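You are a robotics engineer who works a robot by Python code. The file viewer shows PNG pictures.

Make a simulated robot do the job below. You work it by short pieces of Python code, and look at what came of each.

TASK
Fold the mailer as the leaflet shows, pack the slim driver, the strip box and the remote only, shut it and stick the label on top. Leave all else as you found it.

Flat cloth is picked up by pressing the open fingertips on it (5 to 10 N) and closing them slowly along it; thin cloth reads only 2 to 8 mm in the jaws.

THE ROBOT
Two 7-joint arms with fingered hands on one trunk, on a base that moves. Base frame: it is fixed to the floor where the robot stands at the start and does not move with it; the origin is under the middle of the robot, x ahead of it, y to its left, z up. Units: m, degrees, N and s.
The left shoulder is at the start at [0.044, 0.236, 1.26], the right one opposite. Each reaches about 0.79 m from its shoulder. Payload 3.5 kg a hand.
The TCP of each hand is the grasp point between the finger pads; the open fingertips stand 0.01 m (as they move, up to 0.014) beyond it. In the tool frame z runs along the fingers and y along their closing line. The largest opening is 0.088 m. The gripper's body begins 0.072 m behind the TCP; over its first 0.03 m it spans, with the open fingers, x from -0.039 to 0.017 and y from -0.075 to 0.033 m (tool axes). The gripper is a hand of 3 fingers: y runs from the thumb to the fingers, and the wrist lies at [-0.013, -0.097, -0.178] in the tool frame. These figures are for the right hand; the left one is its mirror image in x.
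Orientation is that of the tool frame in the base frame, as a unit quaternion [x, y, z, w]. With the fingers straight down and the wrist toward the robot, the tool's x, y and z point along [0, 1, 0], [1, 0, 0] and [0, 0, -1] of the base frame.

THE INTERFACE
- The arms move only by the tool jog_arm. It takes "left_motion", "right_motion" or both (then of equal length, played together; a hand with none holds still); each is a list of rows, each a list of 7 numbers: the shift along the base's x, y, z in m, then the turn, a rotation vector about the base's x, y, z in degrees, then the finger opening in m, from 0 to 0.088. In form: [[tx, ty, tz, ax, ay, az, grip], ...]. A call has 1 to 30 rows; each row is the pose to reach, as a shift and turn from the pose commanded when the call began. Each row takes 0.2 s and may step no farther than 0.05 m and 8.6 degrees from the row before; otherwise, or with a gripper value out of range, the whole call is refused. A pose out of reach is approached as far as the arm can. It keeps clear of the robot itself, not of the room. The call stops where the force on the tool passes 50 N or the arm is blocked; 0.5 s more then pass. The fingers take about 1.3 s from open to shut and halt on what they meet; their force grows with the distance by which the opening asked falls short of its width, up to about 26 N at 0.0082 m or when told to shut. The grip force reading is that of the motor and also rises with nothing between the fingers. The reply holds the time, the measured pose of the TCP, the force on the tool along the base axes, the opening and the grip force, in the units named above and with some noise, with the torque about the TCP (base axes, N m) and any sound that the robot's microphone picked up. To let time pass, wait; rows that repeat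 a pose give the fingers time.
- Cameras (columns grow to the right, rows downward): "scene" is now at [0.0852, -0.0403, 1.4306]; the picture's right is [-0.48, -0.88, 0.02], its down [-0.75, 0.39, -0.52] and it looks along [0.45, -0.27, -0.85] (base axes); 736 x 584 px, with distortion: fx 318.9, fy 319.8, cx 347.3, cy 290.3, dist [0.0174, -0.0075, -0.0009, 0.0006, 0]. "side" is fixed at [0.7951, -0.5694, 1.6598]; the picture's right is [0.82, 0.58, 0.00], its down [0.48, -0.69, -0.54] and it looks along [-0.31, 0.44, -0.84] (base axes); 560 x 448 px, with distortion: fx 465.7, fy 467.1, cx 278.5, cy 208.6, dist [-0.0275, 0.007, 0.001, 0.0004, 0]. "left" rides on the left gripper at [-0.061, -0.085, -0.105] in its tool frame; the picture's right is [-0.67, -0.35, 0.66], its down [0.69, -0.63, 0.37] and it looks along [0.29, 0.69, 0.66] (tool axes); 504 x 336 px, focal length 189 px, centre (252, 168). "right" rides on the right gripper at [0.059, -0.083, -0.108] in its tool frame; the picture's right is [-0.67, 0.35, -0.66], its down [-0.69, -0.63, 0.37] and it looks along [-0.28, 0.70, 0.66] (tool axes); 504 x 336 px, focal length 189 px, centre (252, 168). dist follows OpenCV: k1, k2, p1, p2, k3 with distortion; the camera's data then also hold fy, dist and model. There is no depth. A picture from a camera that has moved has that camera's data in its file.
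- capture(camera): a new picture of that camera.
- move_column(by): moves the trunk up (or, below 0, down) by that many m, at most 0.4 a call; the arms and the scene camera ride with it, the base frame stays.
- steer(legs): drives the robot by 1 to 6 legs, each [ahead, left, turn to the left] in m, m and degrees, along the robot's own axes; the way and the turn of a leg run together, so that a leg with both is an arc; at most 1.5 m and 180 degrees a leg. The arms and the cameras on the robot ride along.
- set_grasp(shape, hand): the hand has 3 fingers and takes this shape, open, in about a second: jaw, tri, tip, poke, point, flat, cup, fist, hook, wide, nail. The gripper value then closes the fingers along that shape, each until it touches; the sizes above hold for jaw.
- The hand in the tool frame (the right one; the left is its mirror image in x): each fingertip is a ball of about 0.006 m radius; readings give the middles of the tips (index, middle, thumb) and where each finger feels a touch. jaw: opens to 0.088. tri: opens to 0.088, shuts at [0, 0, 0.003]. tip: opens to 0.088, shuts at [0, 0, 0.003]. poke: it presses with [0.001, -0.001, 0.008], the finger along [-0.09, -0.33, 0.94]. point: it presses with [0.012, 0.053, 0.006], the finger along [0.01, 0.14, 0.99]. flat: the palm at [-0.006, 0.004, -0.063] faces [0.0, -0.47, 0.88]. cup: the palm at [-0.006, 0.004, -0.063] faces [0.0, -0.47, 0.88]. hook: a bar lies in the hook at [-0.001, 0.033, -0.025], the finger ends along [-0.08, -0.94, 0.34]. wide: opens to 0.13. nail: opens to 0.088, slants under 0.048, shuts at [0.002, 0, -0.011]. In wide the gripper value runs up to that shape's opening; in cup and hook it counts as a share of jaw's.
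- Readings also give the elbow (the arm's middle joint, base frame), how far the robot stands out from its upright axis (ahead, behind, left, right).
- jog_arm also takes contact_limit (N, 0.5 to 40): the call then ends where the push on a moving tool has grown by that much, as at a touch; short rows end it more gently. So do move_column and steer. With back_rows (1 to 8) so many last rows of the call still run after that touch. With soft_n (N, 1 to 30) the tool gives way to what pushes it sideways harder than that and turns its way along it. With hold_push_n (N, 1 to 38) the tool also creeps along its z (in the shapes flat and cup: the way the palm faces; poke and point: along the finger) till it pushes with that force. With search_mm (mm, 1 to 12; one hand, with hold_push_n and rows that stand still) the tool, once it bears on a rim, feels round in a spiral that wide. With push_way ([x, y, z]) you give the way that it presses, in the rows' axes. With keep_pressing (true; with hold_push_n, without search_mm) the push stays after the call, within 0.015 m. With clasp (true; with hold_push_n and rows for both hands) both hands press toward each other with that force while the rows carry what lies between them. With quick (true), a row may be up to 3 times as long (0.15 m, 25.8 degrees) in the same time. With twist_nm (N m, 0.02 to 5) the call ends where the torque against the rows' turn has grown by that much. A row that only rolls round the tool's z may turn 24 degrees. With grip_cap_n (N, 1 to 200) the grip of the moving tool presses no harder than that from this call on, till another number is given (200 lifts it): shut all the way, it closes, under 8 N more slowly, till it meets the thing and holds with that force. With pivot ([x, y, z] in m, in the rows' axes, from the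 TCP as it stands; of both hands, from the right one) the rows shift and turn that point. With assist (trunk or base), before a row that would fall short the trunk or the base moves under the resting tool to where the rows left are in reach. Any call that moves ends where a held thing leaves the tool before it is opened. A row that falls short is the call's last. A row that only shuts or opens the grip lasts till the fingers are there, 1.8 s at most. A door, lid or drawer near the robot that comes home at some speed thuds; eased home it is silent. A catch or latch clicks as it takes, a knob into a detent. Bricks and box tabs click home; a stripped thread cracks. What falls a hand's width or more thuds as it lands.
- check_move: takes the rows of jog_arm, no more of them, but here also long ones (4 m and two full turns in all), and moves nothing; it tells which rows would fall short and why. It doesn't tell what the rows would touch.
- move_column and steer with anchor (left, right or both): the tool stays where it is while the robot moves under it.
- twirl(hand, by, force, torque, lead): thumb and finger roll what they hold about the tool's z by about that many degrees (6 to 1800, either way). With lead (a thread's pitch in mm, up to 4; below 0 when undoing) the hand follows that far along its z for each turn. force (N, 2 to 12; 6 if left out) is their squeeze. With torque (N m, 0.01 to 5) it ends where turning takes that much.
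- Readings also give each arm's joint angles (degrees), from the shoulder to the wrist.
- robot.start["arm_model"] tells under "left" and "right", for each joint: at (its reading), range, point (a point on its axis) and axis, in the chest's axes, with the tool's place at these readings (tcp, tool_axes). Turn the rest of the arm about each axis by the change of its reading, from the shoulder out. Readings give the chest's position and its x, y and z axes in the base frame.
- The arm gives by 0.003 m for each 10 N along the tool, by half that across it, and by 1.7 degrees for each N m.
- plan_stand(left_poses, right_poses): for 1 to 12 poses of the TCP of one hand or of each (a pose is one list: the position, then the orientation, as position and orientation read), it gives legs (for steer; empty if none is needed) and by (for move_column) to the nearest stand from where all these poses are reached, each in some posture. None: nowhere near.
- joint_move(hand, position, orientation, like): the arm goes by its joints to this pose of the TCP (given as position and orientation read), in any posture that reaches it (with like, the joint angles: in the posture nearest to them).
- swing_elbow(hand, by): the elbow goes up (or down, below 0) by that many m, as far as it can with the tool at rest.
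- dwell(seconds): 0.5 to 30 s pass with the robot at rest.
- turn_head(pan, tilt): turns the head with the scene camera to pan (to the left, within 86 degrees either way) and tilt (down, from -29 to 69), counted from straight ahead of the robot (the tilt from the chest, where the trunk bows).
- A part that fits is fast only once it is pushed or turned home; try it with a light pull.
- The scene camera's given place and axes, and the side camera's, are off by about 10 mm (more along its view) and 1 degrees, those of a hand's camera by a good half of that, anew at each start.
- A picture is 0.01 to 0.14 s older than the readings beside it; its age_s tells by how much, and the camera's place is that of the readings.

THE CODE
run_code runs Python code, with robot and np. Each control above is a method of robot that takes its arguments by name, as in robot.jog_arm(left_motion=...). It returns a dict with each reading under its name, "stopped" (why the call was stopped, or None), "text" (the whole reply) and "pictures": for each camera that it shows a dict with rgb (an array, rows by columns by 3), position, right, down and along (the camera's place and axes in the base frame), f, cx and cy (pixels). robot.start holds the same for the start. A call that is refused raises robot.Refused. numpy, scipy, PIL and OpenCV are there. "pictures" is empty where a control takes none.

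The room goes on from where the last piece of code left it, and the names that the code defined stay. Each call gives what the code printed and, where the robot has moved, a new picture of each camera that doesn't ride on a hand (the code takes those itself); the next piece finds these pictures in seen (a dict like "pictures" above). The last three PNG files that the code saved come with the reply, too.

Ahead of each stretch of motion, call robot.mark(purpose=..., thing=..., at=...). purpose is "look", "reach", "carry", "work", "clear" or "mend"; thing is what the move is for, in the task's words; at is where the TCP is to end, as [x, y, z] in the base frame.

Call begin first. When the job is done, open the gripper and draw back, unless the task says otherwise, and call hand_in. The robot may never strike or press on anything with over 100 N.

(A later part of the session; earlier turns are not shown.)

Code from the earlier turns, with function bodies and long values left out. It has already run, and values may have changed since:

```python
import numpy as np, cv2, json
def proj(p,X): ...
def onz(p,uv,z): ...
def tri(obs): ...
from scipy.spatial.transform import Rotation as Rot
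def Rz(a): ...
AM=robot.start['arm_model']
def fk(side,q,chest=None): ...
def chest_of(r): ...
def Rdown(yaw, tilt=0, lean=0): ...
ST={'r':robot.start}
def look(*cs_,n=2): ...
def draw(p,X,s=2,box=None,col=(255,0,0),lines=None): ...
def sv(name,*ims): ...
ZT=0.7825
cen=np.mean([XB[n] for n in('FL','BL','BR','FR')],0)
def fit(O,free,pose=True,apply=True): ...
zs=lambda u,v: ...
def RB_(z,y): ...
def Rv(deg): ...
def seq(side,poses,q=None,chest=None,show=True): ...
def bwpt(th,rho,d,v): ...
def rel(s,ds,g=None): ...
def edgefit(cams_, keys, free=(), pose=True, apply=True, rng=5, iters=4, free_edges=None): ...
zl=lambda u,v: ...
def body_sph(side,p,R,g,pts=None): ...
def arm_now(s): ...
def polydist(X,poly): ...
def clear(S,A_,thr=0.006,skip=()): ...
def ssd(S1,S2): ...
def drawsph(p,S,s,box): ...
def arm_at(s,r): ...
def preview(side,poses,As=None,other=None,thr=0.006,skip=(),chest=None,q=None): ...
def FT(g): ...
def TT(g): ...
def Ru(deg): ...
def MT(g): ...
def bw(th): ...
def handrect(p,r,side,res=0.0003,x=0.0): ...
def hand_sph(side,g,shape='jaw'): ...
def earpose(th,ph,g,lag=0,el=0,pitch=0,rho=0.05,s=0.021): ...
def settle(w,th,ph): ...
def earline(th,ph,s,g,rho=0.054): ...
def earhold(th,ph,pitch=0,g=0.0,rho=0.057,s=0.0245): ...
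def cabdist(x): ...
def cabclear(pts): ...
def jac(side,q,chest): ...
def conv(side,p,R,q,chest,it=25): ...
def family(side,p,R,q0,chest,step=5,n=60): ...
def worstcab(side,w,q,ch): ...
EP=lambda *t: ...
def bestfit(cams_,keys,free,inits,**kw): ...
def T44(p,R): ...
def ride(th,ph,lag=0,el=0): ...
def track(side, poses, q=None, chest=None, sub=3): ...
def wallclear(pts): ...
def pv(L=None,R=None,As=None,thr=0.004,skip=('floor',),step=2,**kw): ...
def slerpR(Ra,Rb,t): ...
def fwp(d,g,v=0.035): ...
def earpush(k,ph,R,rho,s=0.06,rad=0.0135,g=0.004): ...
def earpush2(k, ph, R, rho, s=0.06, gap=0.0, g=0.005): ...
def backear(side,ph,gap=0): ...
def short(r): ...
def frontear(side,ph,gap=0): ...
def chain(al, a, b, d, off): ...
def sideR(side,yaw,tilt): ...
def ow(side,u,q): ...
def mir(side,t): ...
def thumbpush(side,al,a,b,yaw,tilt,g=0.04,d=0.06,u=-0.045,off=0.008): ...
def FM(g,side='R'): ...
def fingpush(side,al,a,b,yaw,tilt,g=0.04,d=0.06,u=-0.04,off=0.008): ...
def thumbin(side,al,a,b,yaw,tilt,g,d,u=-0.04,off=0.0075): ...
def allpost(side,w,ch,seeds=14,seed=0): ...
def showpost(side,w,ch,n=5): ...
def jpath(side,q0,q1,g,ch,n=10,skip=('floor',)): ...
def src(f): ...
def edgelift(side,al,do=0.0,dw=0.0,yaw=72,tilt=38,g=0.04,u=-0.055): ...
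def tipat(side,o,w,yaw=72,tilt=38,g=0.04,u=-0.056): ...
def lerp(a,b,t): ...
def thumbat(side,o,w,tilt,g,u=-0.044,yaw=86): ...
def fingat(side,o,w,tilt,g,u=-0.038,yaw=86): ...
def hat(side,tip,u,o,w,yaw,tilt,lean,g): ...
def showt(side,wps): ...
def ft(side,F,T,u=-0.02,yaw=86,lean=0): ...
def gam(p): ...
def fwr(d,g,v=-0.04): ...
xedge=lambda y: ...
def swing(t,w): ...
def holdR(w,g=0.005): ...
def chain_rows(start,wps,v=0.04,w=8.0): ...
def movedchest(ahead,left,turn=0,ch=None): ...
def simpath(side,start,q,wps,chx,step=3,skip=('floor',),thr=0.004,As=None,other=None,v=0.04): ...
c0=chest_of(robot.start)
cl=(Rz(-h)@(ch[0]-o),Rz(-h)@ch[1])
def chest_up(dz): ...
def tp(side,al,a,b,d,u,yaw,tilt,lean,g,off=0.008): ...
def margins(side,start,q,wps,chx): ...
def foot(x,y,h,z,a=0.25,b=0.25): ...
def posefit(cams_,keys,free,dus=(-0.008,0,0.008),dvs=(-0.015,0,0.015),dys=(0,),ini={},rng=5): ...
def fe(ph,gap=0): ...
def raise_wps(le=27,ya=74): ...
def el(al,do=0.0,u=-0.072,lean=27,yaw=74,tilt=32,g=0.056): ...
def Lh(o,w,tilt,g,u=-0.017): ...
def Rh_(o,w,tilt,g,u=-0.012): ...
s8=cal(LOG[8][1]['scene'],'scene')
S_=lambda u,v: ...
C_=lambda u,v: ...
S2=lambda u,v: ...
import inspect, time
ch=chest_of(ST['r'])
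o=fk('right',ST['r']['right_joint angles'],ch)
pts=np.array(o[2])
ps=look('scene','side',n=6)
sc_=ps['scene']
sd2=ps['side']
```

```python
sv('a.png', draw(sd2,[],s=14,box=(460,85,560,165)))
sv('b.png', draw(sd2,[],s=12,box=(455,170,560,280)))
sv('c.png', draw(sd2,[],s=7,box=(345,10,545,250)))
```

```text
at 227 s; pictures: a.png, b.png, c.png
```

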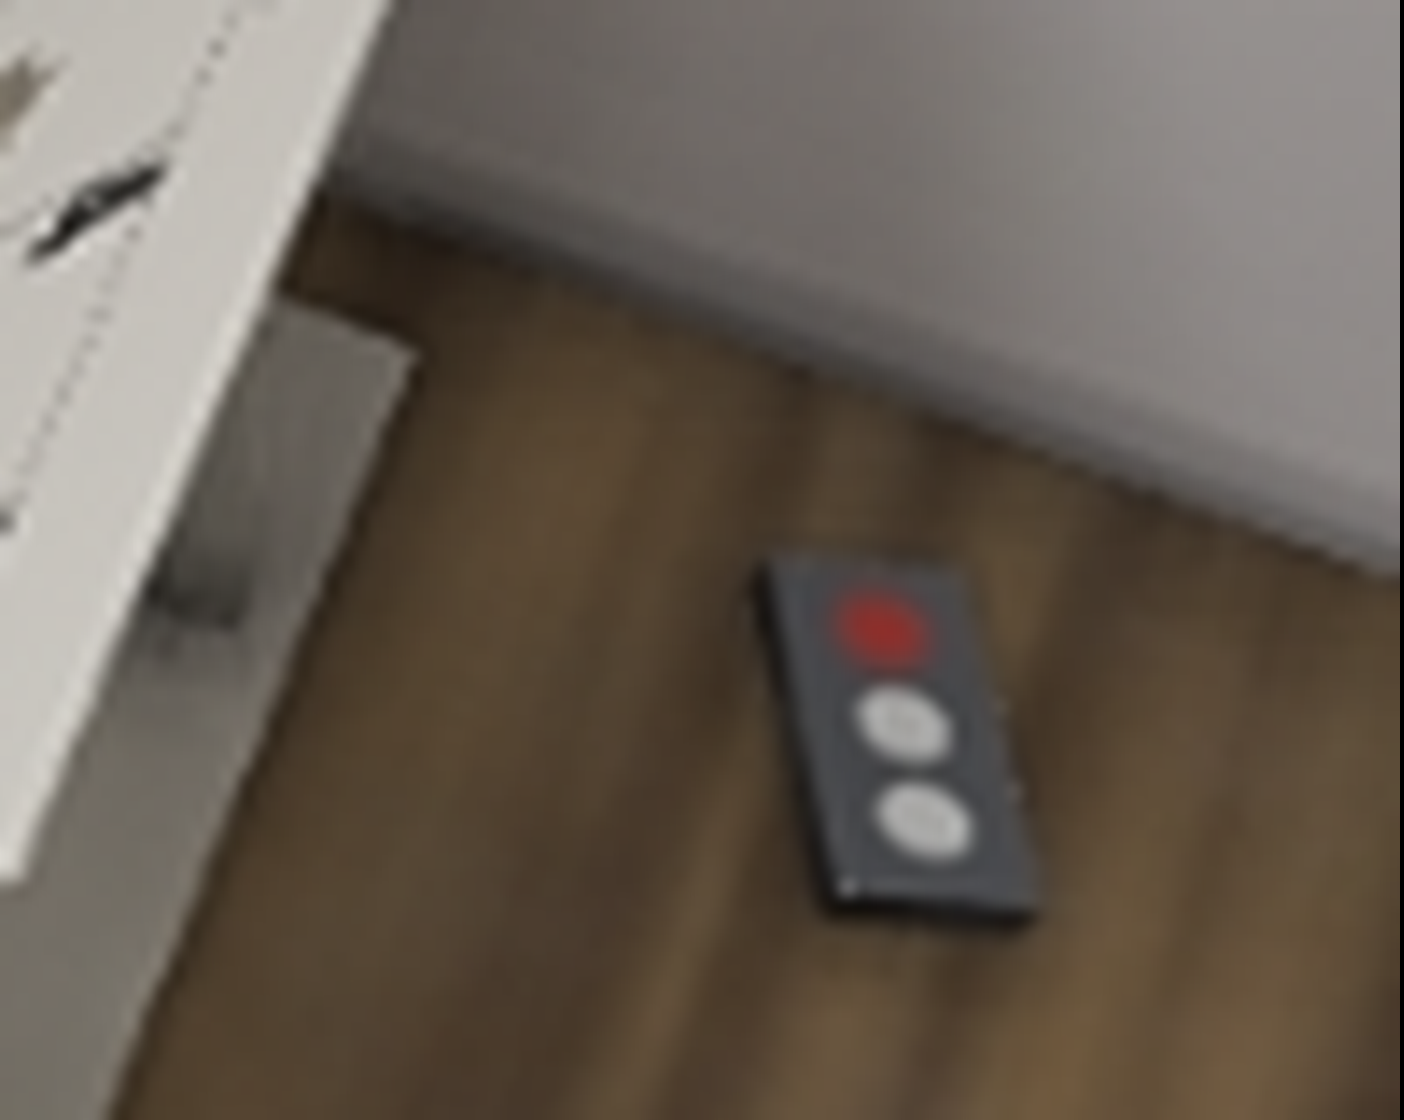

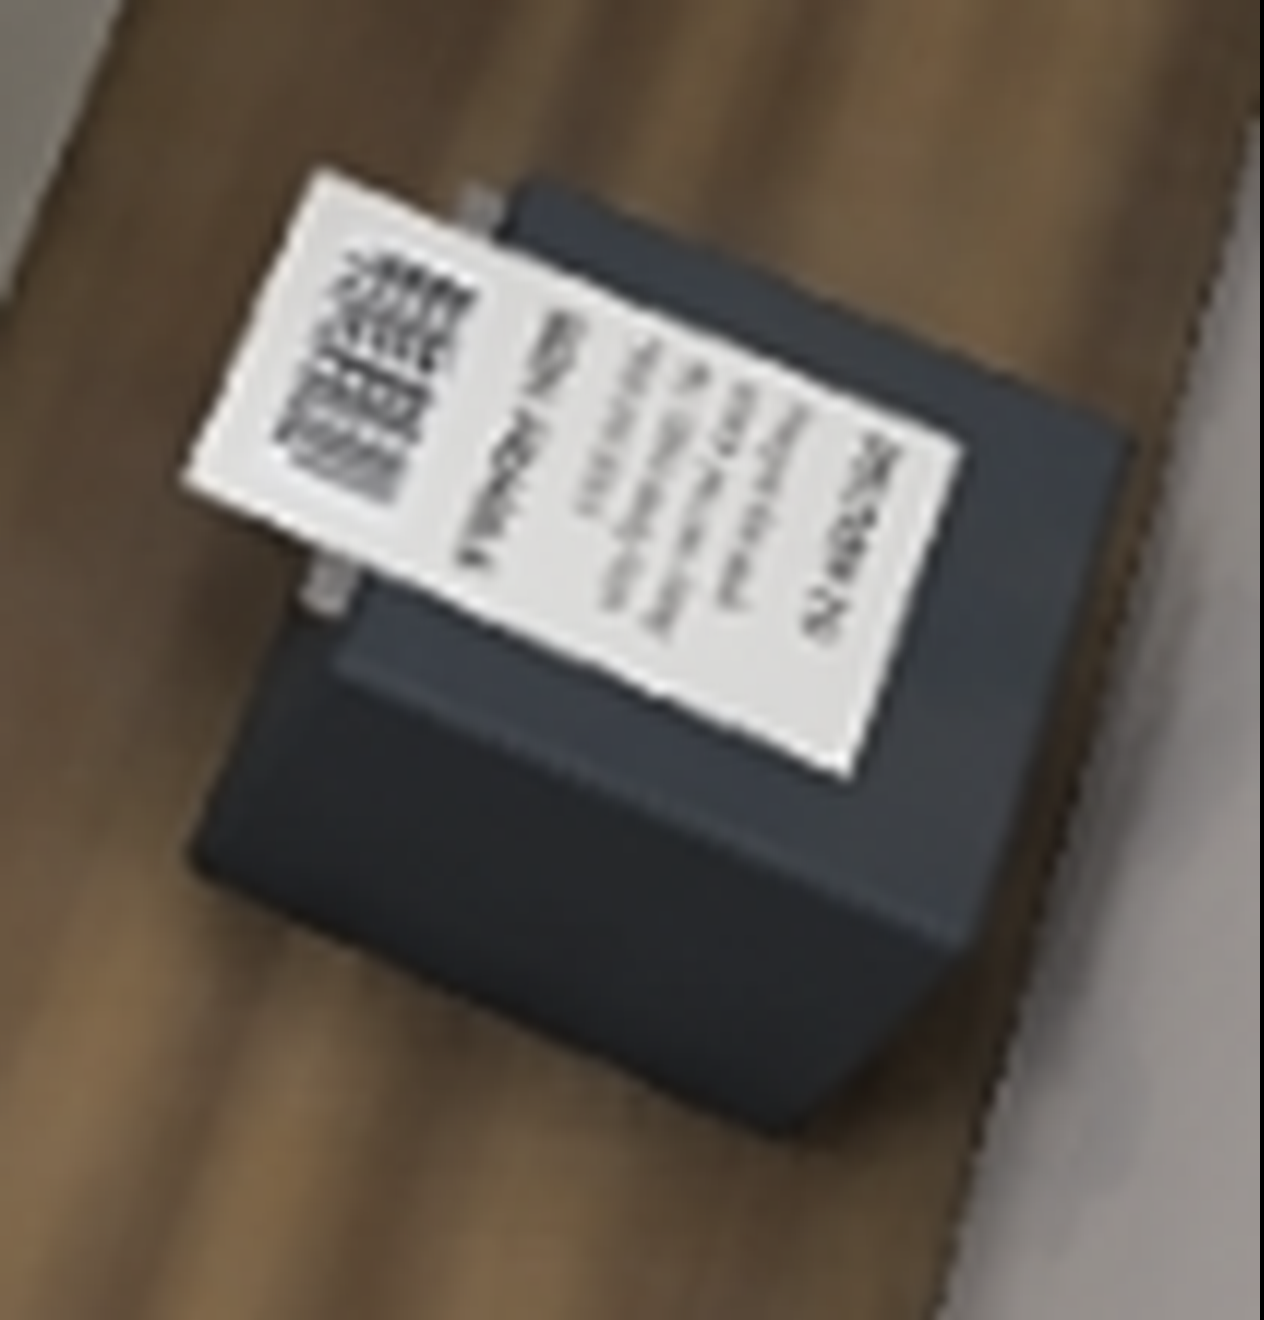

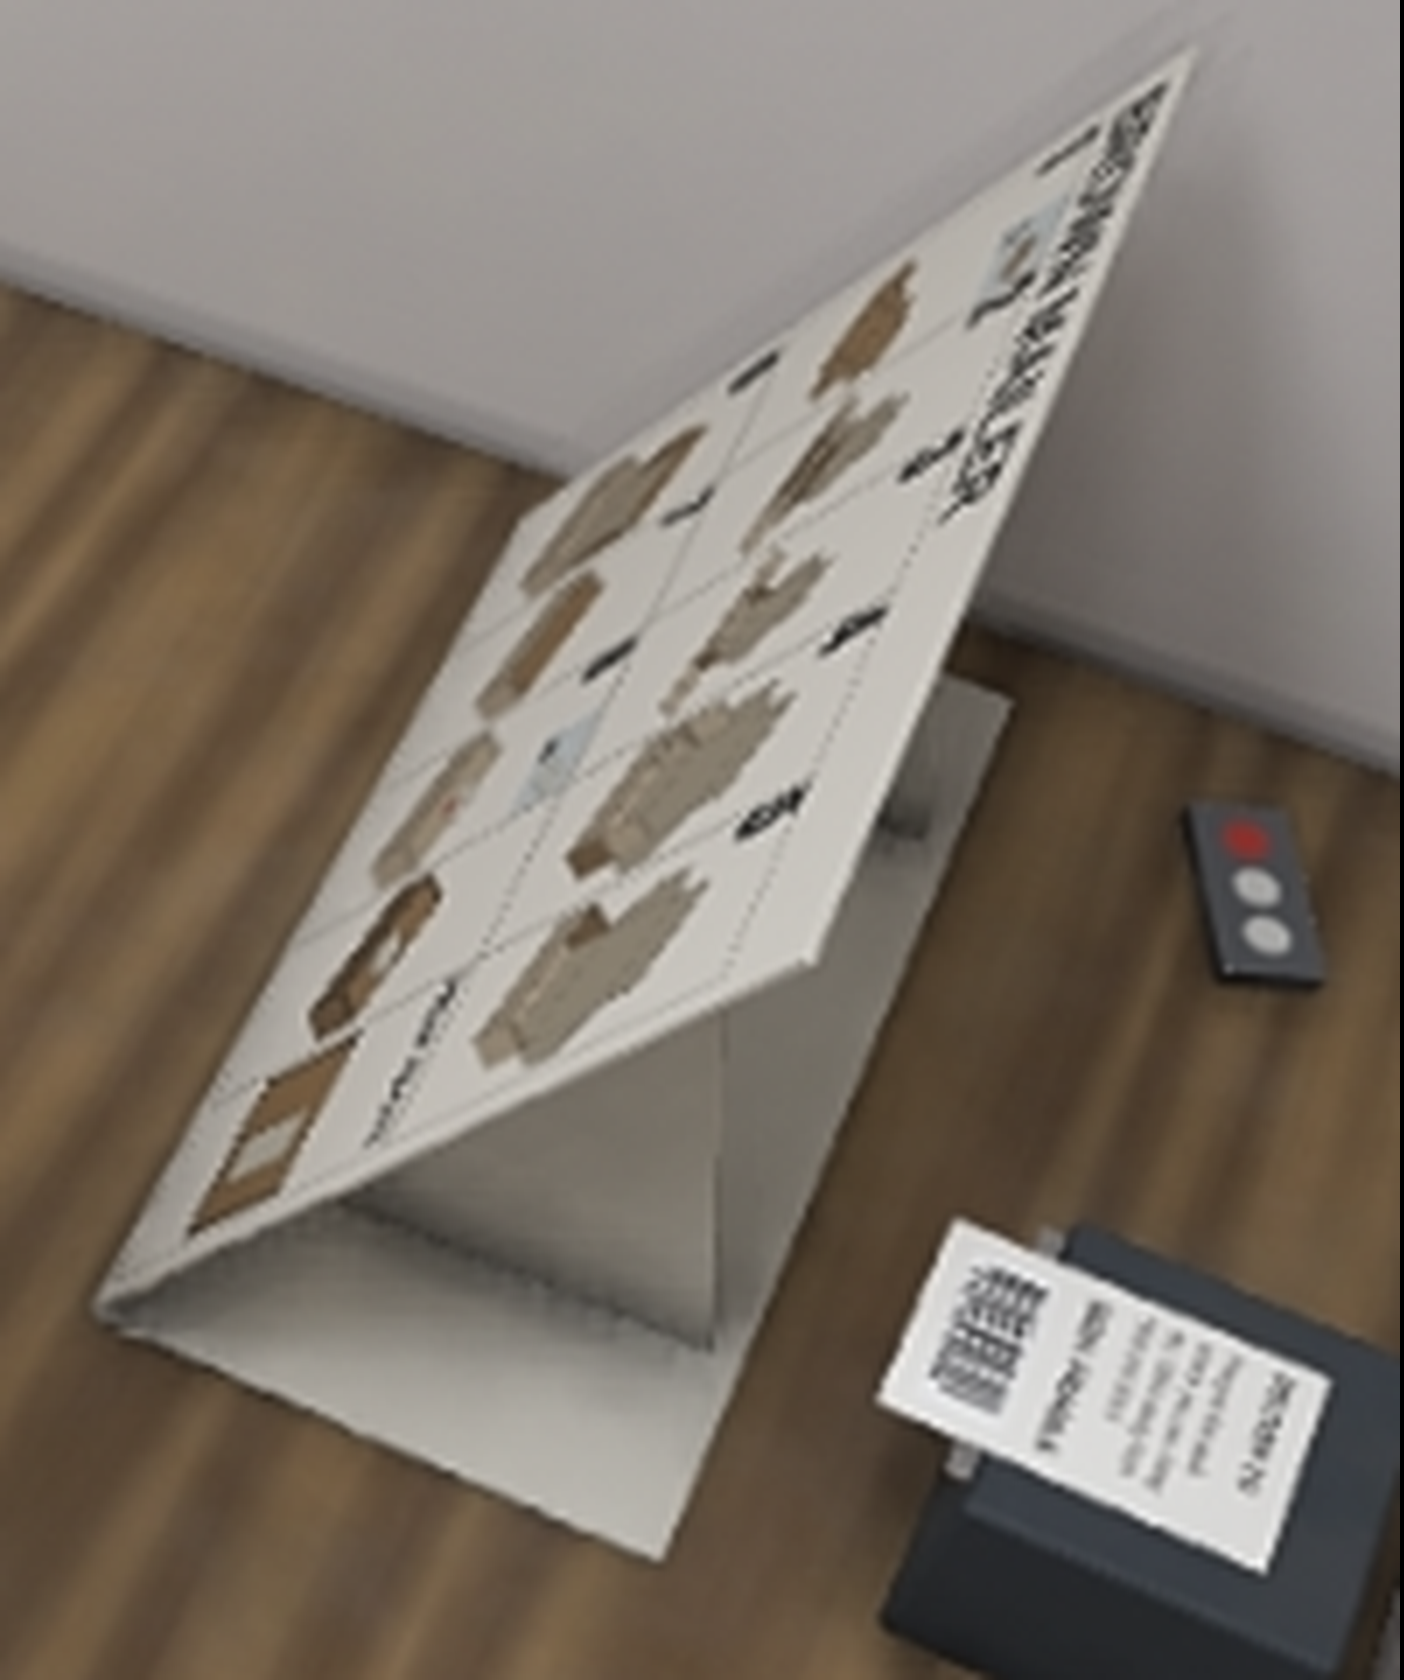

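```python
bx,by,bh=ST['r']['robot x, y, heading']
def toB(X): 
    X=np.atleast_2d(X); return (Rz(bh).T@(X-np.array([bx,by,0])).T).T
print('ped side', np.round(toB(np.vstack([onz(sd2,(a[0]/2.5,a[1]/2.5),0.872) for a in [(285,155),(380,175),(405,195),(416,220),(412,245),(325,380),(305,403),(280,413),(220,418),(10,372)]])),3)[:,:2].tolist())
print('ped scene',np.round(toB(np.vstack([onz(sc_,(a[0]/2,a[1]/2),0.872) for a in [(337,1140),(360,1030),(415,945),(480,905),(735,845),(795,848),(860,895),(905,980)]])),3)[:,:2].tolist())
for z in [0.15,0.25,0.32]:
    print('rim',z,np.round(toB(np.vstack([onz(sd2,(50+a[0]/6,200+a[1]/6),z) for a in [(110,350),(120,420),(160,470),(230,500),(400,548),(525,580)]])),3)[:,:2].tolist())
# wall foot
print('skirting',np.round(np.vstack([onz(sc_,((a[0]-1084)/4,300+a[1]/4),0.0) for a in [(1885,140),(1790,560),(1665,1120)]]),3).tolist())
print('table left edge',np.round(np.vstack([onz(sd2,a,0.7805) for a in [(823/2.5,112/2.5),(1000/2.5,175/2.5),(460+330/14,85+195/14),(460+1390/14,85+578/14)]]),3).tolist())
print('table back edge',np.round(np.vstack([onz(sd2,a,0.7805) for a in [(455+1250/12,170+125/12),(455+935/12,170+1310/12),(330+1690/10,370+330/10),(330+1565/10,370+775/10)]]),3).tolist())
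print('table front edge',np.round(np.vstack([onz(sd2,(a[0]/2.5,a[1]/2.5),0.7805) for a in [(823,112),(735,215),(270,852),(65,1115)]]),3).tolist())
REM=np.vstack([onz(sd2,(460+a[0]/14,85+a[1]/14),0.7875) for a in [(768,550),(960,562),(1043,903),(838,893)]]); print('remote',np.round(REM,4).tolist(), REM.mean(0))
print('ribs',np.round(np.vstack([onz(sd2,(345+a[0]/7,10+a[1]/7),0.783) for a in [(715,1348),(925,835),(663,1560),(1013,705)]]),3).tolist())
```

```text
ped side [[0.013, 0.163], [0.118, 0.164], [0.154, 0.145], [0.179, 0.116], [0.189, 0.084], [0.185, -0.088], [0.18, -0.116], [0.165, -0.132], [0.118, -0.152], [-0.085, -0.161]]
ped scene [[0.094, 0.161], [0.141, 0.151], [0.176, 0.12], [0.189, 0.082], [0.187, -0.081], [0.177, -0.119], [0.141, -0.151], [0.093, -0.161]]
rim 0.15 [[-0.258, -0.115], [-0.228, -0.154], [-0.189, -0.175], [-0.14, -0.18], [-0.032, -0.177], [0.046, -0.174]]
rim 0.25 [[-0.196, -0.148], [-0.168, -0.184], [-0.132, -0.204], [-0.086, -0.209], [0.015, -0.206], [0.088, -0.203]]
rim 0.32 [[-0.153, -0.171], [-0.126, -0.206], [-0.092, -0.225], [-0.048, -0.229], [0.048, -0.227], [0.117, -0.224]]
skirting [[0.58, 0.46, 0.0], [0.17, 0.417, 0.0], [-0.218, 0.376, 0.0]]
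table left edge [[0.281, 0.438, 0.78], [0.498, 0.46, 0.78], [0.73, 0.487, 0.78], [0.927, 0.507, 0.78]]
table back edge [[0.977, 0.334, 0.78], [1.006, 0.05, 0.78], [1.034, -0.22, 0.78], [1.042, -0.301, 0.78]]
table front edge [[0.281, 0.438, 0.78], [0.292, 0.237, 0.78], [0.383, -0.536, 0.78], [0.398, -0.744, 0.78]]
remote [[0.8297, 0.4388, 0.7875], [0.8595, 0.4563, 0.7875], [0.8974, 0.3859, 0.7875], [0.867, 0.3671, 0.7875]] [0.8634 0.412  0.7875]
ribs [[0.784, 0.122, 0.783], [0.757, 0.372, 0.783], [0.802, 0.039, 0.783], [0.76, 0.452, 0.783]]
at 227 s; pictures: none, as the robot has not moved
```

```python
S_=arm_now('right'); print(len(S_), S_[:3], [ (s[0],np.round(s[2],3)) for s in S_])
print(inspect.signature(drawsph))
def drawS(p,S,s=2,box=None):
    im=np.array(draw(p,[],s=s,box=box)); im=np.ascontiguousarray(im); b=box or (0,0)
    for nm,c,r_ in S:
        uv=np.ravel(proj(p,np.array([c]))); d=(np.array(c)-p['position'])@p['along']
        if d<0.05: continue
        cv2.circle(im,(int((uv[0]+.5-b[0])*s),int((uv[1]+.5-b[1])*s)),int(r_/d*p['f']*s),(255,0,0),1)
    return im
sv('a.png',drawS(sd2,arm_now('right')+arm_now('left'),s=3))
sv('b.png',drawS(sc_,arm_now('right')+arm_now('left'),s=2.5))
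for s in ['right']:
    print(np.round(AM[s]['point'],4).tolist()); print(np.round(AM[s]['axis'],3).tolist()); print(AM[s]['at'],AM[s]['tcp'])
```

```text
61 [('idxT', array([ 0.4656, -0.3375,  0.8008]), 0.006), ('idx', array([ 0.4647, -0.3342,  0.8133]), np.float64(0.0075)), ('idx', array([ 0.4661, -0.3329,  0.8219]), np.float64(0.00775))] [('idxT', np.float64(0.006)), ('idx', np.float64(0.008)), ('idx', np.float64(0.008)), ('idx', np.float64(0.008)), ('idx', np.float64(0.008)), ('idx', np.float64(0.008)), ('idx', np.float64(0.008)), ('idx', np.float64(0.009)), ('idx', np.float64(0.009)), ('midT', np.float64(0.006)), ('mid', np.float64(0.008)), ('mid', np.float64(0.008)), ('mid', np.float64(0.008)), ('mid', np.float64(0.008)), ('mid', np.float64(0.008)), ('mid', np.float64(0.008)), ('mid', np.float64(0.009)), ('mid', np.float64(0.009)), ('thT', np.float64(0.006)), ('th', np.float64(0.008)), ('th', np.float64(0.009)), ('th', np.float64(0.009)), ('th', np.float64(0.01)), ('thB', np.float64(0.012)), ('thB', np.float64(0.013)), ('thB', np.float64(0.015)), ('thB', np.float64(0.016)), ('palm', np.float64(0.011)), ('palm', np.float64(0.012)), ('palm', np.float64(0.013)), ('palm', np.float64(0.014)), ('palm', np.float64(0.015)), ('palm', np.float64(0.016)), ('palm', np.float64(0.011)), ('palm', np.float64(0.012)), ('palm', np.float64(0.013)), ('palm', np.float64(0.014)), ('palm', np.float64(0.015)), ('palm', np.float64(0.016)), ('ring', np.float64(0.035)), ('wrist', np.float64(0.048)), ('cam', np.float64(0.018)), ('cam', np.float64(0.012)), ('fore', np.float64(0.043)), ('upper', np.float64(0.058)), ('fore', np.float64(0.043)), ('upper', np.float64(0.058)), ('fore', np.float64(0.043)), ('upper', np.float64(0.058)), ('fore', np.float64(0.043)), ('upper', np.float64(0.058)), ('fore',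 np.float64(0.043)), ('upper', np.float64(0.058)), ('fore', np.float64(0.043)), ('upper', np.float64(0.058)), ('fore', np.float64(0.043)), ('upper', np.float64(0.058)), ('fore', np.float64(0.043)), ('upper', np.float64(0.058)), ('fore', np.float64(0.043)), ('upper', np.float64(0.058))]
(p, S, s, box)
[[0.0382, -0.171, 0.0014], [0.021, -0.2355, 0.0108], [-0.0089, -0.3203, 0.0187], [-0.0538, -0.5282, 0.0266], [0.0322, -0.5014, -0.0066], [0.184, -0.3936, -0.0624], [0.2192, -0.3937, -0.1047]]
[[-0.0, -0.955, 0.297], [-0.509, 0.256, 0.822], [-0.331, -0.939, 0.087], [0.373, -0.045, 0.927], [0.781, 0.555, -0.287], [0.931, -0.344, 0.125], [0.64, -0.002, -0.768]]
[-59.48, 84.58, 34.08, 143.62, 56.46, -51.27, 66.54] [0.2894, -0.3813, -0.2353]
at 227 s; pictures: a.png, b.png
```

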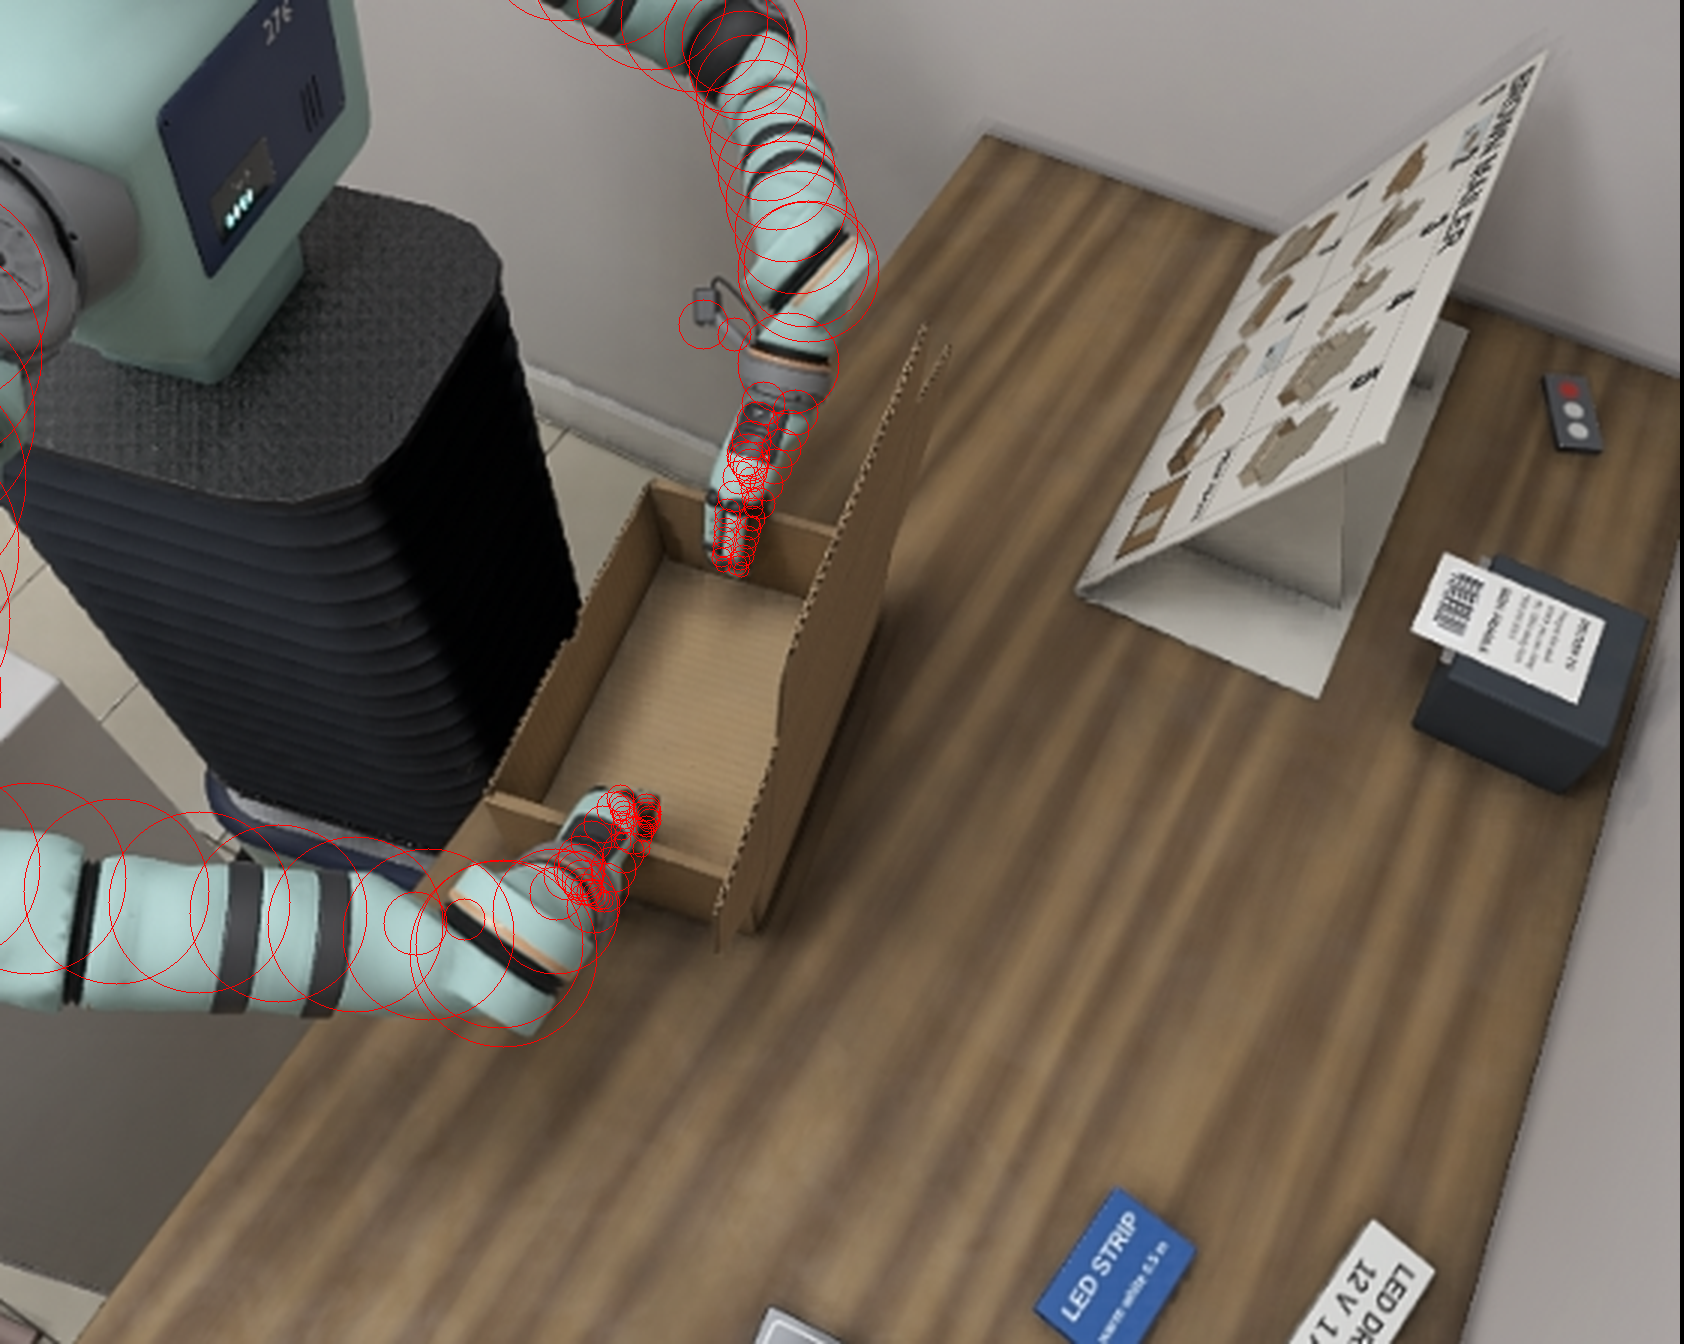

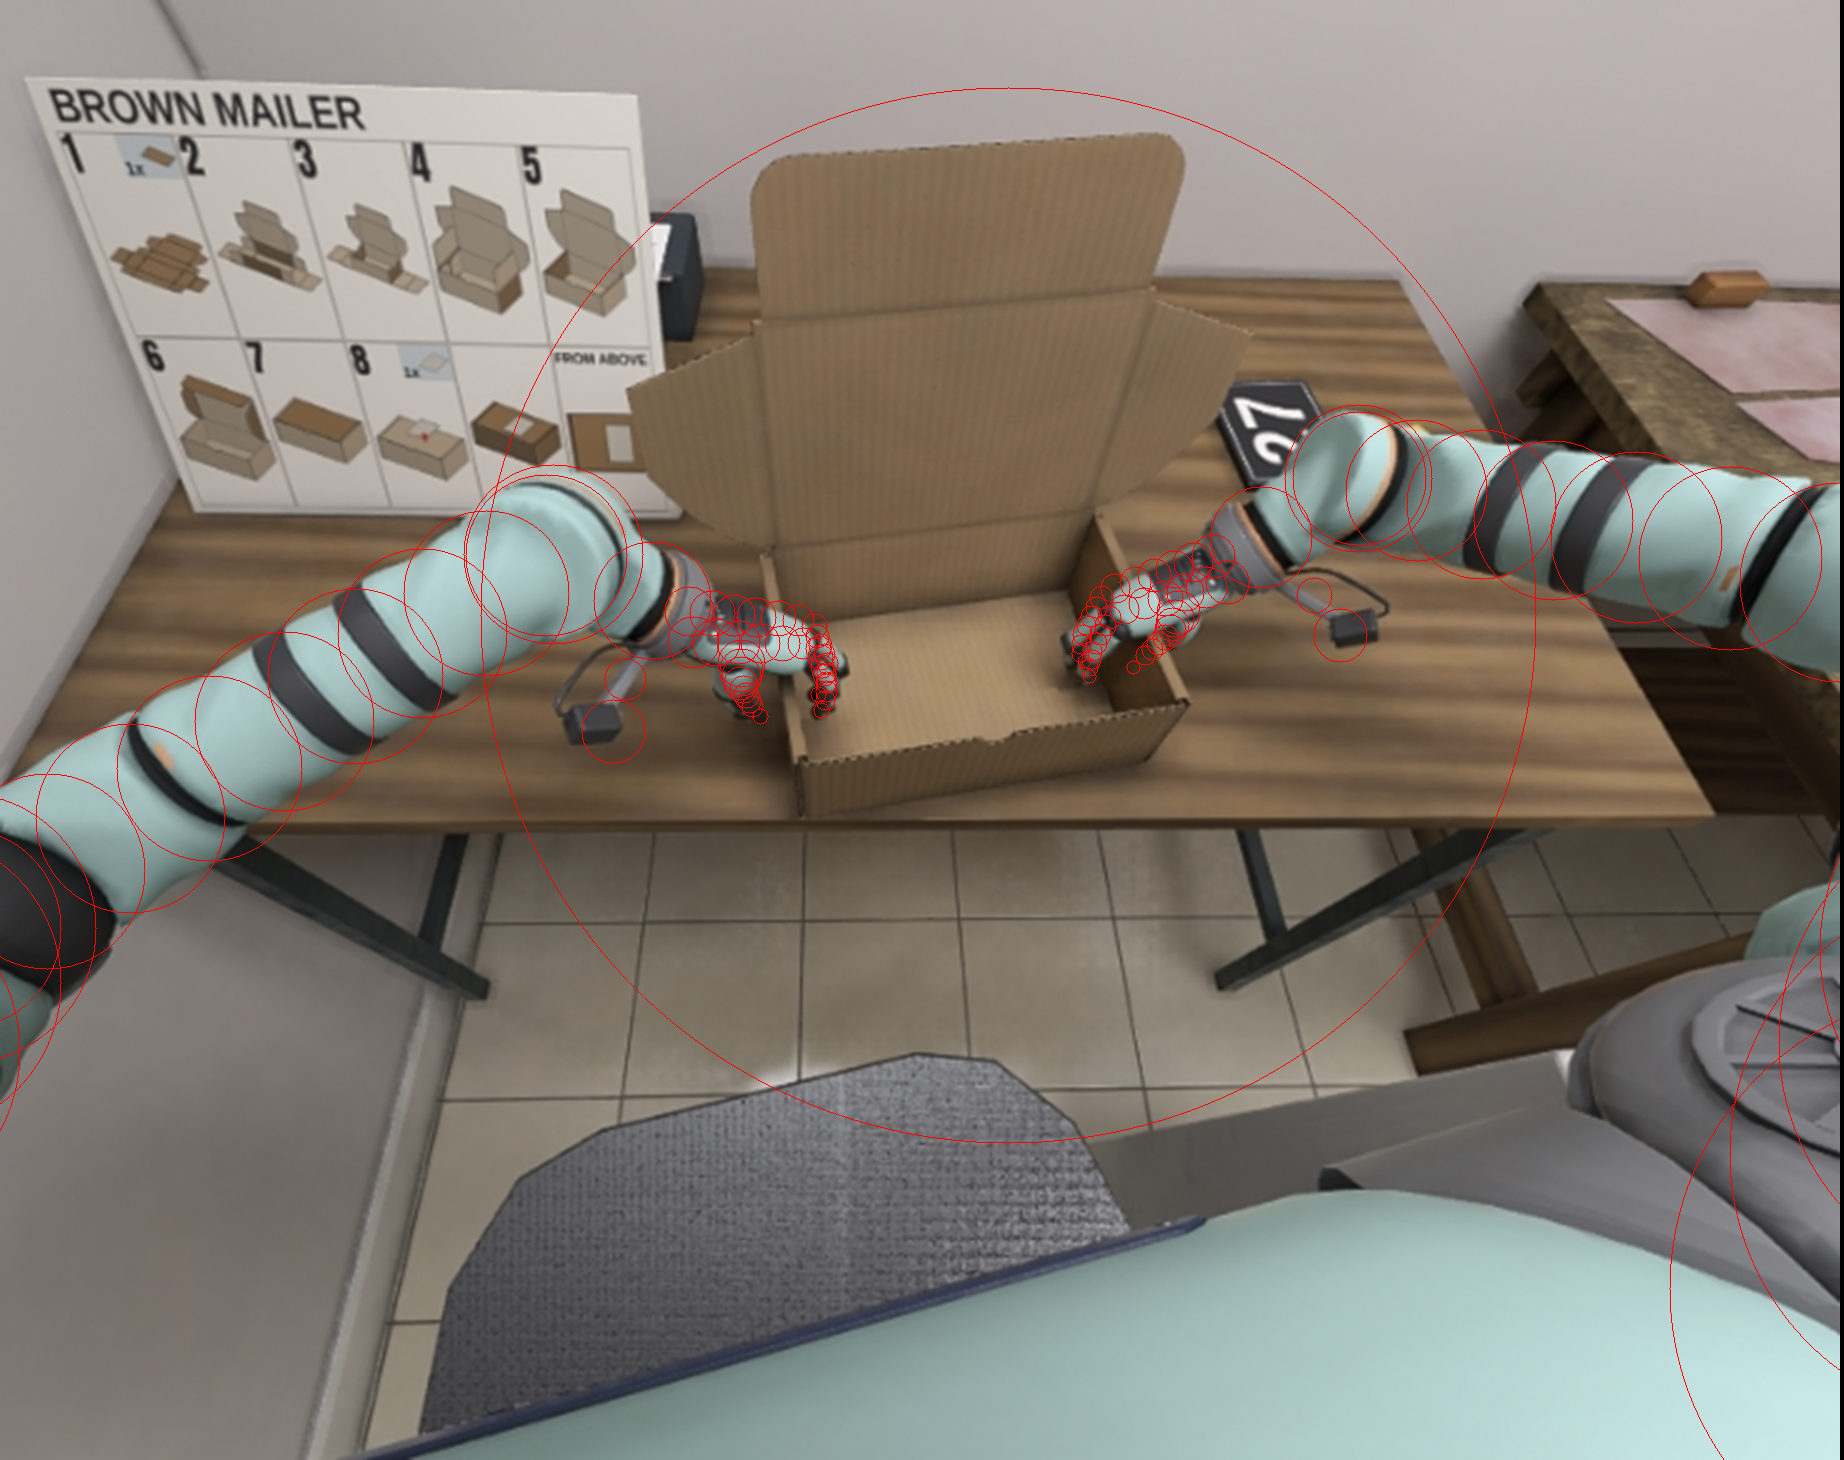

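```python
from scipy.optimize import minimize
TH=5.9; RT=Rz(TH)
def RM(X,Y,z=0): return RT@np.array([X,Y,z],float)      # room -> base frame
def MR(p): return np.asarray(p)@RT                      # base -> room
def rodr(a,t):
    K=np.array([[0,-a[2],a[1]],[a[2],0,-a[0]],[-a[1],a[0],0]]); return np.eye(3)+np.sin(t)*K+(1-np.cos(t))*K@K
AMn={s:dict(ax=[np.array(a)/np.linalg.norm(a) for a in AM[s]['axis']],pt=np.array(AM[s]['point']),at=np.array(AM[s]['at']),rg=np.array(AM[s]['range'])) for s in ['left','right']}
def chestF(x,y,h,dz):
    pit=np.radians(max(0.0,2.8-55.6*dz)); 
    pos=np.array([-0.0133+0.32*(np.sin(pit)-np.sin(np.radians(2.8))),0,1.2485+dz*1.0])
    Rp=rodr(np.array([0,1.,0]),pit); Rh=Rz(h)
    return (np.array([x,y,0])+Rh@pos, Rh@Rp)
print(chestF(bx,by,bh,-0.112)); 
def obox(c,Rm,hs): return (np.array(c,float),np.array(Rm,float),np.array(hs,float))
def sdf(ob,Pn):
    q=np.abs((Pn-ob[0])@ob[1])-ob[2]
    return np.linalg.norm(np.maximum(q,0),axis=1)+np.minimum(q.max(1),0)
def rbox(X0,X1,Y0,Y1,z0,z1): return obox(RM((X0+X1)/2,(Y0+Y1)/2,(z0+z1)/2),RT,[(X1-X0)/2,(Y1-Y0)/2,(z1-z0)/2])
def panel(p0,p1,p2,t=0.002):
    e1=p1-p0; e2=p2-p0; l1=np.linalg.norm(e1); e1=e1/l1; e2=e2-e1*(e2@e1); l2=np.linalg.norm(e2); e2/=l2
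    return obox(p0+e1*l1/2+e2*l2/2,np.c_[e1,e2,np.cross(e1,e2)],[l1/2,l2/2,t])
print('room:',{k:np.round(MR(v),3).tolist() for k,v in dict(TL=[.7148,.4483,1.0435],TR=[.7614,.0354,1.0429],BR=[.6129,.019,.78],BL=[.567,.4406,.78],rem=REM.mean(0),drv=[.983,-.327,.79],strip=[.864,-.382,.79],cab=[.183,-.4875,.947],fe=[.292,.237,.78],fe2=[.383,-.536,.78],le=[.73,.487,.78],be=[1.006,.05,.78],be2=[1.034,-.22,.78],d1=[.866,.059,.78],d2=[.973,.067,.78],cen=[cen[0],cen[1],0]).items()})
def leaflet(dX=0,dY=0):
    d=RM(dX,dY)
    return {'leaf':panel(np.array([.6129,.019,.7805])+d,np.array([.566,.433,.7805])+d,np.array([.7614,.0354,1.0435])+d,0.003),
            'rib1':rbox(.66+dX,.795+dX,.037+dY,.043+dY,.78,.93),'rib2':rbox(.66+dX,.795+dX,.288+dY,.294+dY,.78,.93)}
ENV0={'table':rbox(.316,1.01,-.93,.408,.752,.7805),'wallL':rbox(-2,2,.41,1,0,3),'wallB':rbox(1.008,2,-3,1,0,3),'cab':rbox(-.45,.133,-1.1,-.503,0,.947),
      'disp':rbox(.86,.98,-.033,.10,.78,.865),'label':rbox(.83,.96,-.005,.085,.855,.865)}
def mailer(cenx,ceny,yaw,wR=0,wL=0):
    Rb=Rz(yaw); c=np.array([cenx,ceny,ZT]); Wf=lambda u,v,w: c+Rb@np.array([u,v,w])
    bk=np.array([np.cos(np.radians(86)),0,np.sin(np.radians(86))]); h0=np.array([.088,0,0])+bk*.087
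    f=lambda a,v: Wf(*(h0+bk*a+np.array([0,v,0])))
    o={'lid':panel(f(-.087,-.1225),f(-.087,.1225),f(.25,-.1225))}
    for nm,sg,an in [('wR',-1,wR),('wL',1,wL)]:
        dv=Rb@np.array([-np.sin(np.radians(an)),sg*np.cos(np.radians(an)),0])
        o[nm]=panel(f(.07,sg*.1225),f(.145,sg*.1225),f(.07,sg*.1225)+dv*.0775)
        o[nm+'2']=panel(f(.02,sg*.1225),f(.16,sg*.1225),f(.02,sg*.1225)+dv*.04)
    o['sR']=panel(Wf(-.088,-.128,0),Wf(.088,-.128,0),Wf(-.088,-.128,.089),.005)
    o['sL']=panel(Wf(-.088,.128,0),Wf(.088,.128,0),Wf(-.088,.128,.089),.005)
    o['fr']=panel(Wf(-.088,-.128,0),Wf(-.088,.128,0),Wf(-.088,-.128,.087),.002)
    return o
_hs={}
def handS(side,g):
    k=(side,round(g,3))
    if k not in _hs:
        S=body_sph(side,np.zeros(3),np.eye(3),g); _hs[k]=([s[0] for s in S],np.array([s[1] for s in S]),np.array([s[2] for s in S]))
    return _hs[k]
def armS(side,q,chx,g):
    o=fk(side,q,chx); p,R,pts=o[0],o[1],np.array(o[2])
    n,c,r=handS(side,g); C=p+c@R.T
    t=np.linspace(0,1,9)[:,None]
    fo=pts[5]+(pts[4]-pts[5])*t*1.2; fr=np.array([.046,.042,.038,.038,.039,.041,.043,.046,.05])
    up=pts[1]+(pts[3]-pts[1])*np.linspace(0,1,7)[:,None]
    return p,R,pts,n+['fore']*9+['upper']*7,np.vstack([C,fo,up]),np.r_[r,fr,np.full(7,.06)]
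def pedS(x,y,h,dz):
    Rh=Rz(h); pts=[(a,b) for a in (-.098,0,.098) for b in (-.072,.072)]
    top=0.982+dz
    Pn=[np.array([x,y,0])+Rh@np.array([a,b,min(z,top)]) for a,b in pts for z in (.77,)]
    r=[.09]*len(Pn)
    Pb=[np.array([x,y,0])+Rh@np.array([a,b,.16]) for a in (-.16,.16) for b in (-.09,.09)]
    return np.array(Pn+Pb),np.array(r+[.105]*4)
t0=time.time(); 
for i in range(100): armS('right',ST['r']['right_joint angles'],chest_of(ST['r']),0.04)
print((time.time()-t0)/100)
```

```text
(array([-0.0177, -0.1861,  1.1365]), array([[ 0.9403, -0.3057,  0.1494],
       [ 0.3019,  0.9521,  0.048 ],
       [-0.1569,  0.    ,  0.9876]]))
room: {'TL': [0.757, 0.372, 1.044], 'TR': [0.761, -0.043, 1.043], 'BR': [0.612, -0.044, 0.78], 'BL': [0.609, 0.38, 0.78], 'rem': [0.901, 0.321, 0.788], 'drv': [0.944, -0.426, 0.79], 'strip': [0.82, -0.469, 0.79], 'cab': [0.132, -0.504, 0.947], 'fe': [0.315, 0.206, 0.78], 'fe2': [0.326, -0.573, 0.78], 'le': [0.776, 0.409, 0.78], 'be': [1.006, -0.054, 0.78], 'be2': [1.006, -0.325, 0.78], 'd1': [0.867, -0.03, 0.78], 'd2': [0.975, -0.033, 0.78], 'cen': [0.426, -0.274, 0.0]}
0.0005150818824768066
at 227 s; pictures: none, as the robot has not moved
```

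```python
def solve_stand(side,tgt,yaw0,env,g,tilt=(-8,8),lean=(-35,35),dyaw=10,along=0.02,seeds=12,base0=None,dzr=(-0.25,0.12),seed=0,fixbase=None,skipT=('table',),pedm=0.02,jm=4):
    rs=np.random.RandomState(seed); rg=AMn[side]['rg']; out=[]
    ks=list(env.keys())
    def parts(x):
        X,Y,h,dz=x[0],x[1],x[2]*100,x[3]; q=x[4:11]*100; ya,ti,le,al=x[11]*100,x[12]*100,x[13]*100,x[14]
        b=RM(X,Y); chx=chestF(b[0],b[1],h+TH,dz)
        p,R,pts,n,C,r=armS(side,q,chx,g)
        Rt=Rdown(yaw0+ya,ti,le); pt=np.array(tgt)+al*np.array([-np.sin(np.radians(yaw0)),np.cos(np.radians(yaw0)),0])
        e=np.r_[(p-pt)*5,Rot.from_matrix(Rt@R.T).as_rotvec()]
        d={}
        for k in ks:
            dd=sdf(env[k],C)-r
            if k in skipT: dd=dd[27:]
            d[k]=dd
        Pn,rr=pedS(b[0],b[1],h+TH,dz)
        pd=np.concatenate([sdf(env[k],Pn)-rr for k in ('table','wallL','cab')])
        return e,d,pd,pts
    cache={}
    def pc(x):
        k=x.tobytes()
        if k not in cache:
            if len(cache)>200: cache.clear()
            cache[k]=parts(x)
        return cache[k]
    bnds=[(-.3,.3),(-.6,.3),(-1.3,1.3),dzr]+[((a+jm)/100,(b-jm)/100) for a,b in rg]+[(-dyaw/100,dyaw/100),(tilt[0]/100,tilt[1]/100),(lean[0]/100,lean[1]/100),(-along,along),(-.2,.04)]
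    bnds[7]=(0.22,1.4)
    if fixbase is not None:
        for i_,v_ in enumerate(fixbase):
            if v_ is not None: v_=v_/100 if i_==2 else v_; bnds[i_]=(v_-1e-6,v_+1e-6)
    for s_ in range(seeds):
        b0_=list(base0); b0_[2]=(b0_[2]+rs.uniform(-25,25))/100
        x0=np.r_[b0_,np.array([rs.uniform(40,120),rs.uniform(10,80),rs.uniform(-80,80),rs.uniform(30,70),rs.uniform(-140,140),rs.uniform(-90,90),rs.uniform(-140,140)])/100,0,0,0,0,-.05]
        x0=np.clip(x0,[b[0] for b in bnds],[b[1] for b in bnds])
        try:
            res=minimize(lambda x:-x[15]*10+0.02*(x[12]**2+x[13]**2+x[11]**2),x0,method='SLSQP',bounds=bnds,constraints=[{'type':'eq','fun':lambda x:pc(x)[0]},{'type':'ineq','fun':lambda x:np.r_[np.concatenate([v[np.argsort(v)[:1]] if False else v[::1] for v in pc(x)[1].values()])-x[15],pc(x)[2]-pedm]*5}],options=dict(maxiter=60,ftol=1e-5))
        except Exception as e: continue
        e,d,pd,pts=parts(res.x)
        if np.abs(e).max()<3e-3 and pd.min()>pedm-0.003:
            out.append((min(v.min() for v in d.values()),res.x,{k:round(float(v.min()),3) for k,v in d.items() if v.min()<0.05}))
    out.sort(key=lambda a:-a[0])
    for m_,x,d in out[:4]:
        print(side,'clr %.3f'%m_,'base',np.round([x[0],x[1],x[2]*100,x[3]],3).tolist(),'q',np.round(x[4:11]*100).astype(int).tolist(),'yaw,tilt,lean',np.round(x[11:14]*100).tolist(),'al %.3f'%x[14],d)
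    return out
remT=np.array([0.8634,0.412,0.791])
env={**ENV0,**leaflet()}
t0=time.time()
o1=solve_stand('left',remT,31,env,0.048,base0=(0.1,0.1,-50,0),seeds=5); print(time.time()-t0)
o2=solve_stand('right',remT,31,env,0.048,base0=(0.1,0.1,80,0),seeds=5); print(time.time()-t0)
```

```text
left clr -0.027 base [0.095, 0.162, -12.755, -0.11] q [72, 13, 86, 22, -5, -33, -8] yaw,tilt,lean [-7.0, 8.0, -34.0] al -0.020 {'table': 0.048, 'wallL': -0.027, 'leaf': -0.027, 'rib2': -0.007}
left clr -0.028 base [0.134, 0.083, -90.0, 0.014] q [-26, 49, 39, 24, 33, -59, 74] yaw,tilt,lean [10.0, 2.0, 23.0] al -0.020 {'disp': 0.047, 'leaf': -0.028}
left clr -0.028 base [0.077, -0.002, -51.931, -0.092] q [-19, 73, -4, 46, 131, -7, 10] yaw,tilt,lean [6.0, 8.0, -30.0] al 0.020 {'wallL': -0.004, 'leaf': -0.028, 'rib2': -0.014}
left clr -0.030 base [0.09, 0.108, -75.816, -0.25] q [166, 100, 103, 67, 130, -19, 50] yaw,tilt,lean [-10.0, 0.0, 33.0] al -0.020 {'leaf': -0.03}
9.776019096374512
right clr -0.027 base [0.114, 0.109, 103.001, 0.037] q [5, 50, 134, 22, 160, 43, 122] yaw,tilt,lean [3.0, -0.0, 1.0] al -0.019 {'leaf': -0.027, 'rib2': 0.005}
right clr -0.028 base [0.113, 0.058, 80.787, -0.051] q [69, 29, 140, 54, -149, -3, 22] yaw,tilt,lean [8.0, 8.0, -35.0] al 0.020 {'table': 0.038, 'wallL': 0.007, 'leaf': -0.028, 'rib2': 0.01}
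right clr -0.030 base [0.112, 0.107, 75.341, -0.215] q [39, 53, 87, 53, 160, 122, 119] yaw,tilt,lean [10.0, -8.0, 35.0] al -0.020 {'table': 0.041, 'wallB': 0.031, 'leaf': -0.03, 'rib2': 0.039}
right clr -0.030 base [0.131, 0.037, 87.976, -0.035] q [29, 54, 143, 22, 7, -68, -39] yaw,tilt,lean [10.0, 5.0, 30.0] al -0.020 {'wallB': 0.041, 'disp': 0.041, 'leaf': -0.03, 'rib2': 0.038}
24.383217334747314
at 227 s; pictures: none, as the robot has not moved
```

```python
def leafsolid(dX=0,dY=0): return {'leaf':rbox(.60+dX,.761+dX,-.043+dY,.6,0,1.044)}
env={**ENV0,**leafsolid()}
t0=time.time()
for tl_ in [(-8,8),(-20,20)]:
    print(tl_)
    o1=solve_stand('left',remT,31,env,0.048,base0=(0.1,0.1,-60,0),seeds=4,tilt=tl_,dyaw=15,pedm=0.012)
    o2=solve_stand('right',remT,31,env,0.048,base0=(0.1,0.1,90,0),seeds=4,tilt=tl_,dyaw=15,pedm=0.012); print(time.time()-t0)
```

```text
(-8, 8)
left clr -0.002 base [0.134, 0.126, -85.293, -0.105] q [148, 126, 119, 48, 160, -30, 53] yaw,tilt,lean [15.0, -8.0, 12.0] al -0.020 {'leaf': -0.002}
left clr -0.008 base [0.128, 0.121, -81.242, -0.172] q [115, 112, 143, 62, -160, -24, 16] yaw,tilt,lean [11.0, -8.0, 8.0] al -0.020 {'leaf': -0.008}
left clr -0.104 base [-0.011, 0.067, -51.355, -0.237] q [-4, 77, 33, 44, 87, -47, 39] yaw,tilt,lean [-2.0, 8.0, -22.0] al 0.020 {'wallL': -0.004, 'leaf': -0.104}
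right clr -0.053 base [0.142, 0.133, 90.0, 0.074] q [16, 40, 73, 22, 160, 42, 168] yaw,tilt,lean [-4.0, -8.0, -5.0] al 0.020 {'wallL': 0.013, 'leaf': -0.053}
right clr -0.105 base [-0.043, 0.111, 68.091, -0.238] q [71, 57, 76, 23, -15, -58, 6] yaw,tilt,lean [-9.0, 8.0, 0.0] al 0.020 {'wallL': 0.022, 'leaf': -0.105}
16.084988117218018
(-20, 20)
left clr -0.048 base [0.096, 0.112, -51.176, -0.018] q [48, 51, 143, 22, -82, -46, 22] yaw,tilt,lean [4.0, -12.0, 0.0] al 0.020 {'wallL': 0.024, 'leaf': -0.048}
left clr -0.057 base [0.124, 0.061, -78.261, -0.121] q [166, 143, 32, 22, 93, 63, 118] yaw,tilt,lean [-15.0, -11.0, -4.0] al 0.020 {'wallL': 0.009, 'leaf': -0.057}
left clr -0.106 base [-0.034, 0.018, -28.281, -0.244] q [53, 65, -8, 37, 49, -37, 57] yaw,tilt,lean [8.0, 19.0, -25.0] al 0.020 {'wallL': 0.018, 'leaf': -0.106}
right clr -0.105 base [0.102, -0.014, 60.216, -0.214] q [87, 9, 97, 69, -17, -57, -31] yaw,tilt,lean [7.0, 16.0, 1.0] al 0.019 {'wallL': 0.045, 'leaf': -0.105}
right clr -0.106 base [0.023, 0.097, 77.855, -0.144] q [54, 27, 94, 62, 139, 31, 128] yaw,tilt,lean [8.0, 20.0, -32.0] al 0.020 {'table': 0.023, 'wallL': 0.016, 'leaf': -0.106}
31.15327501296997
at 227 s; pictures: none, as the robot has not moved
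```

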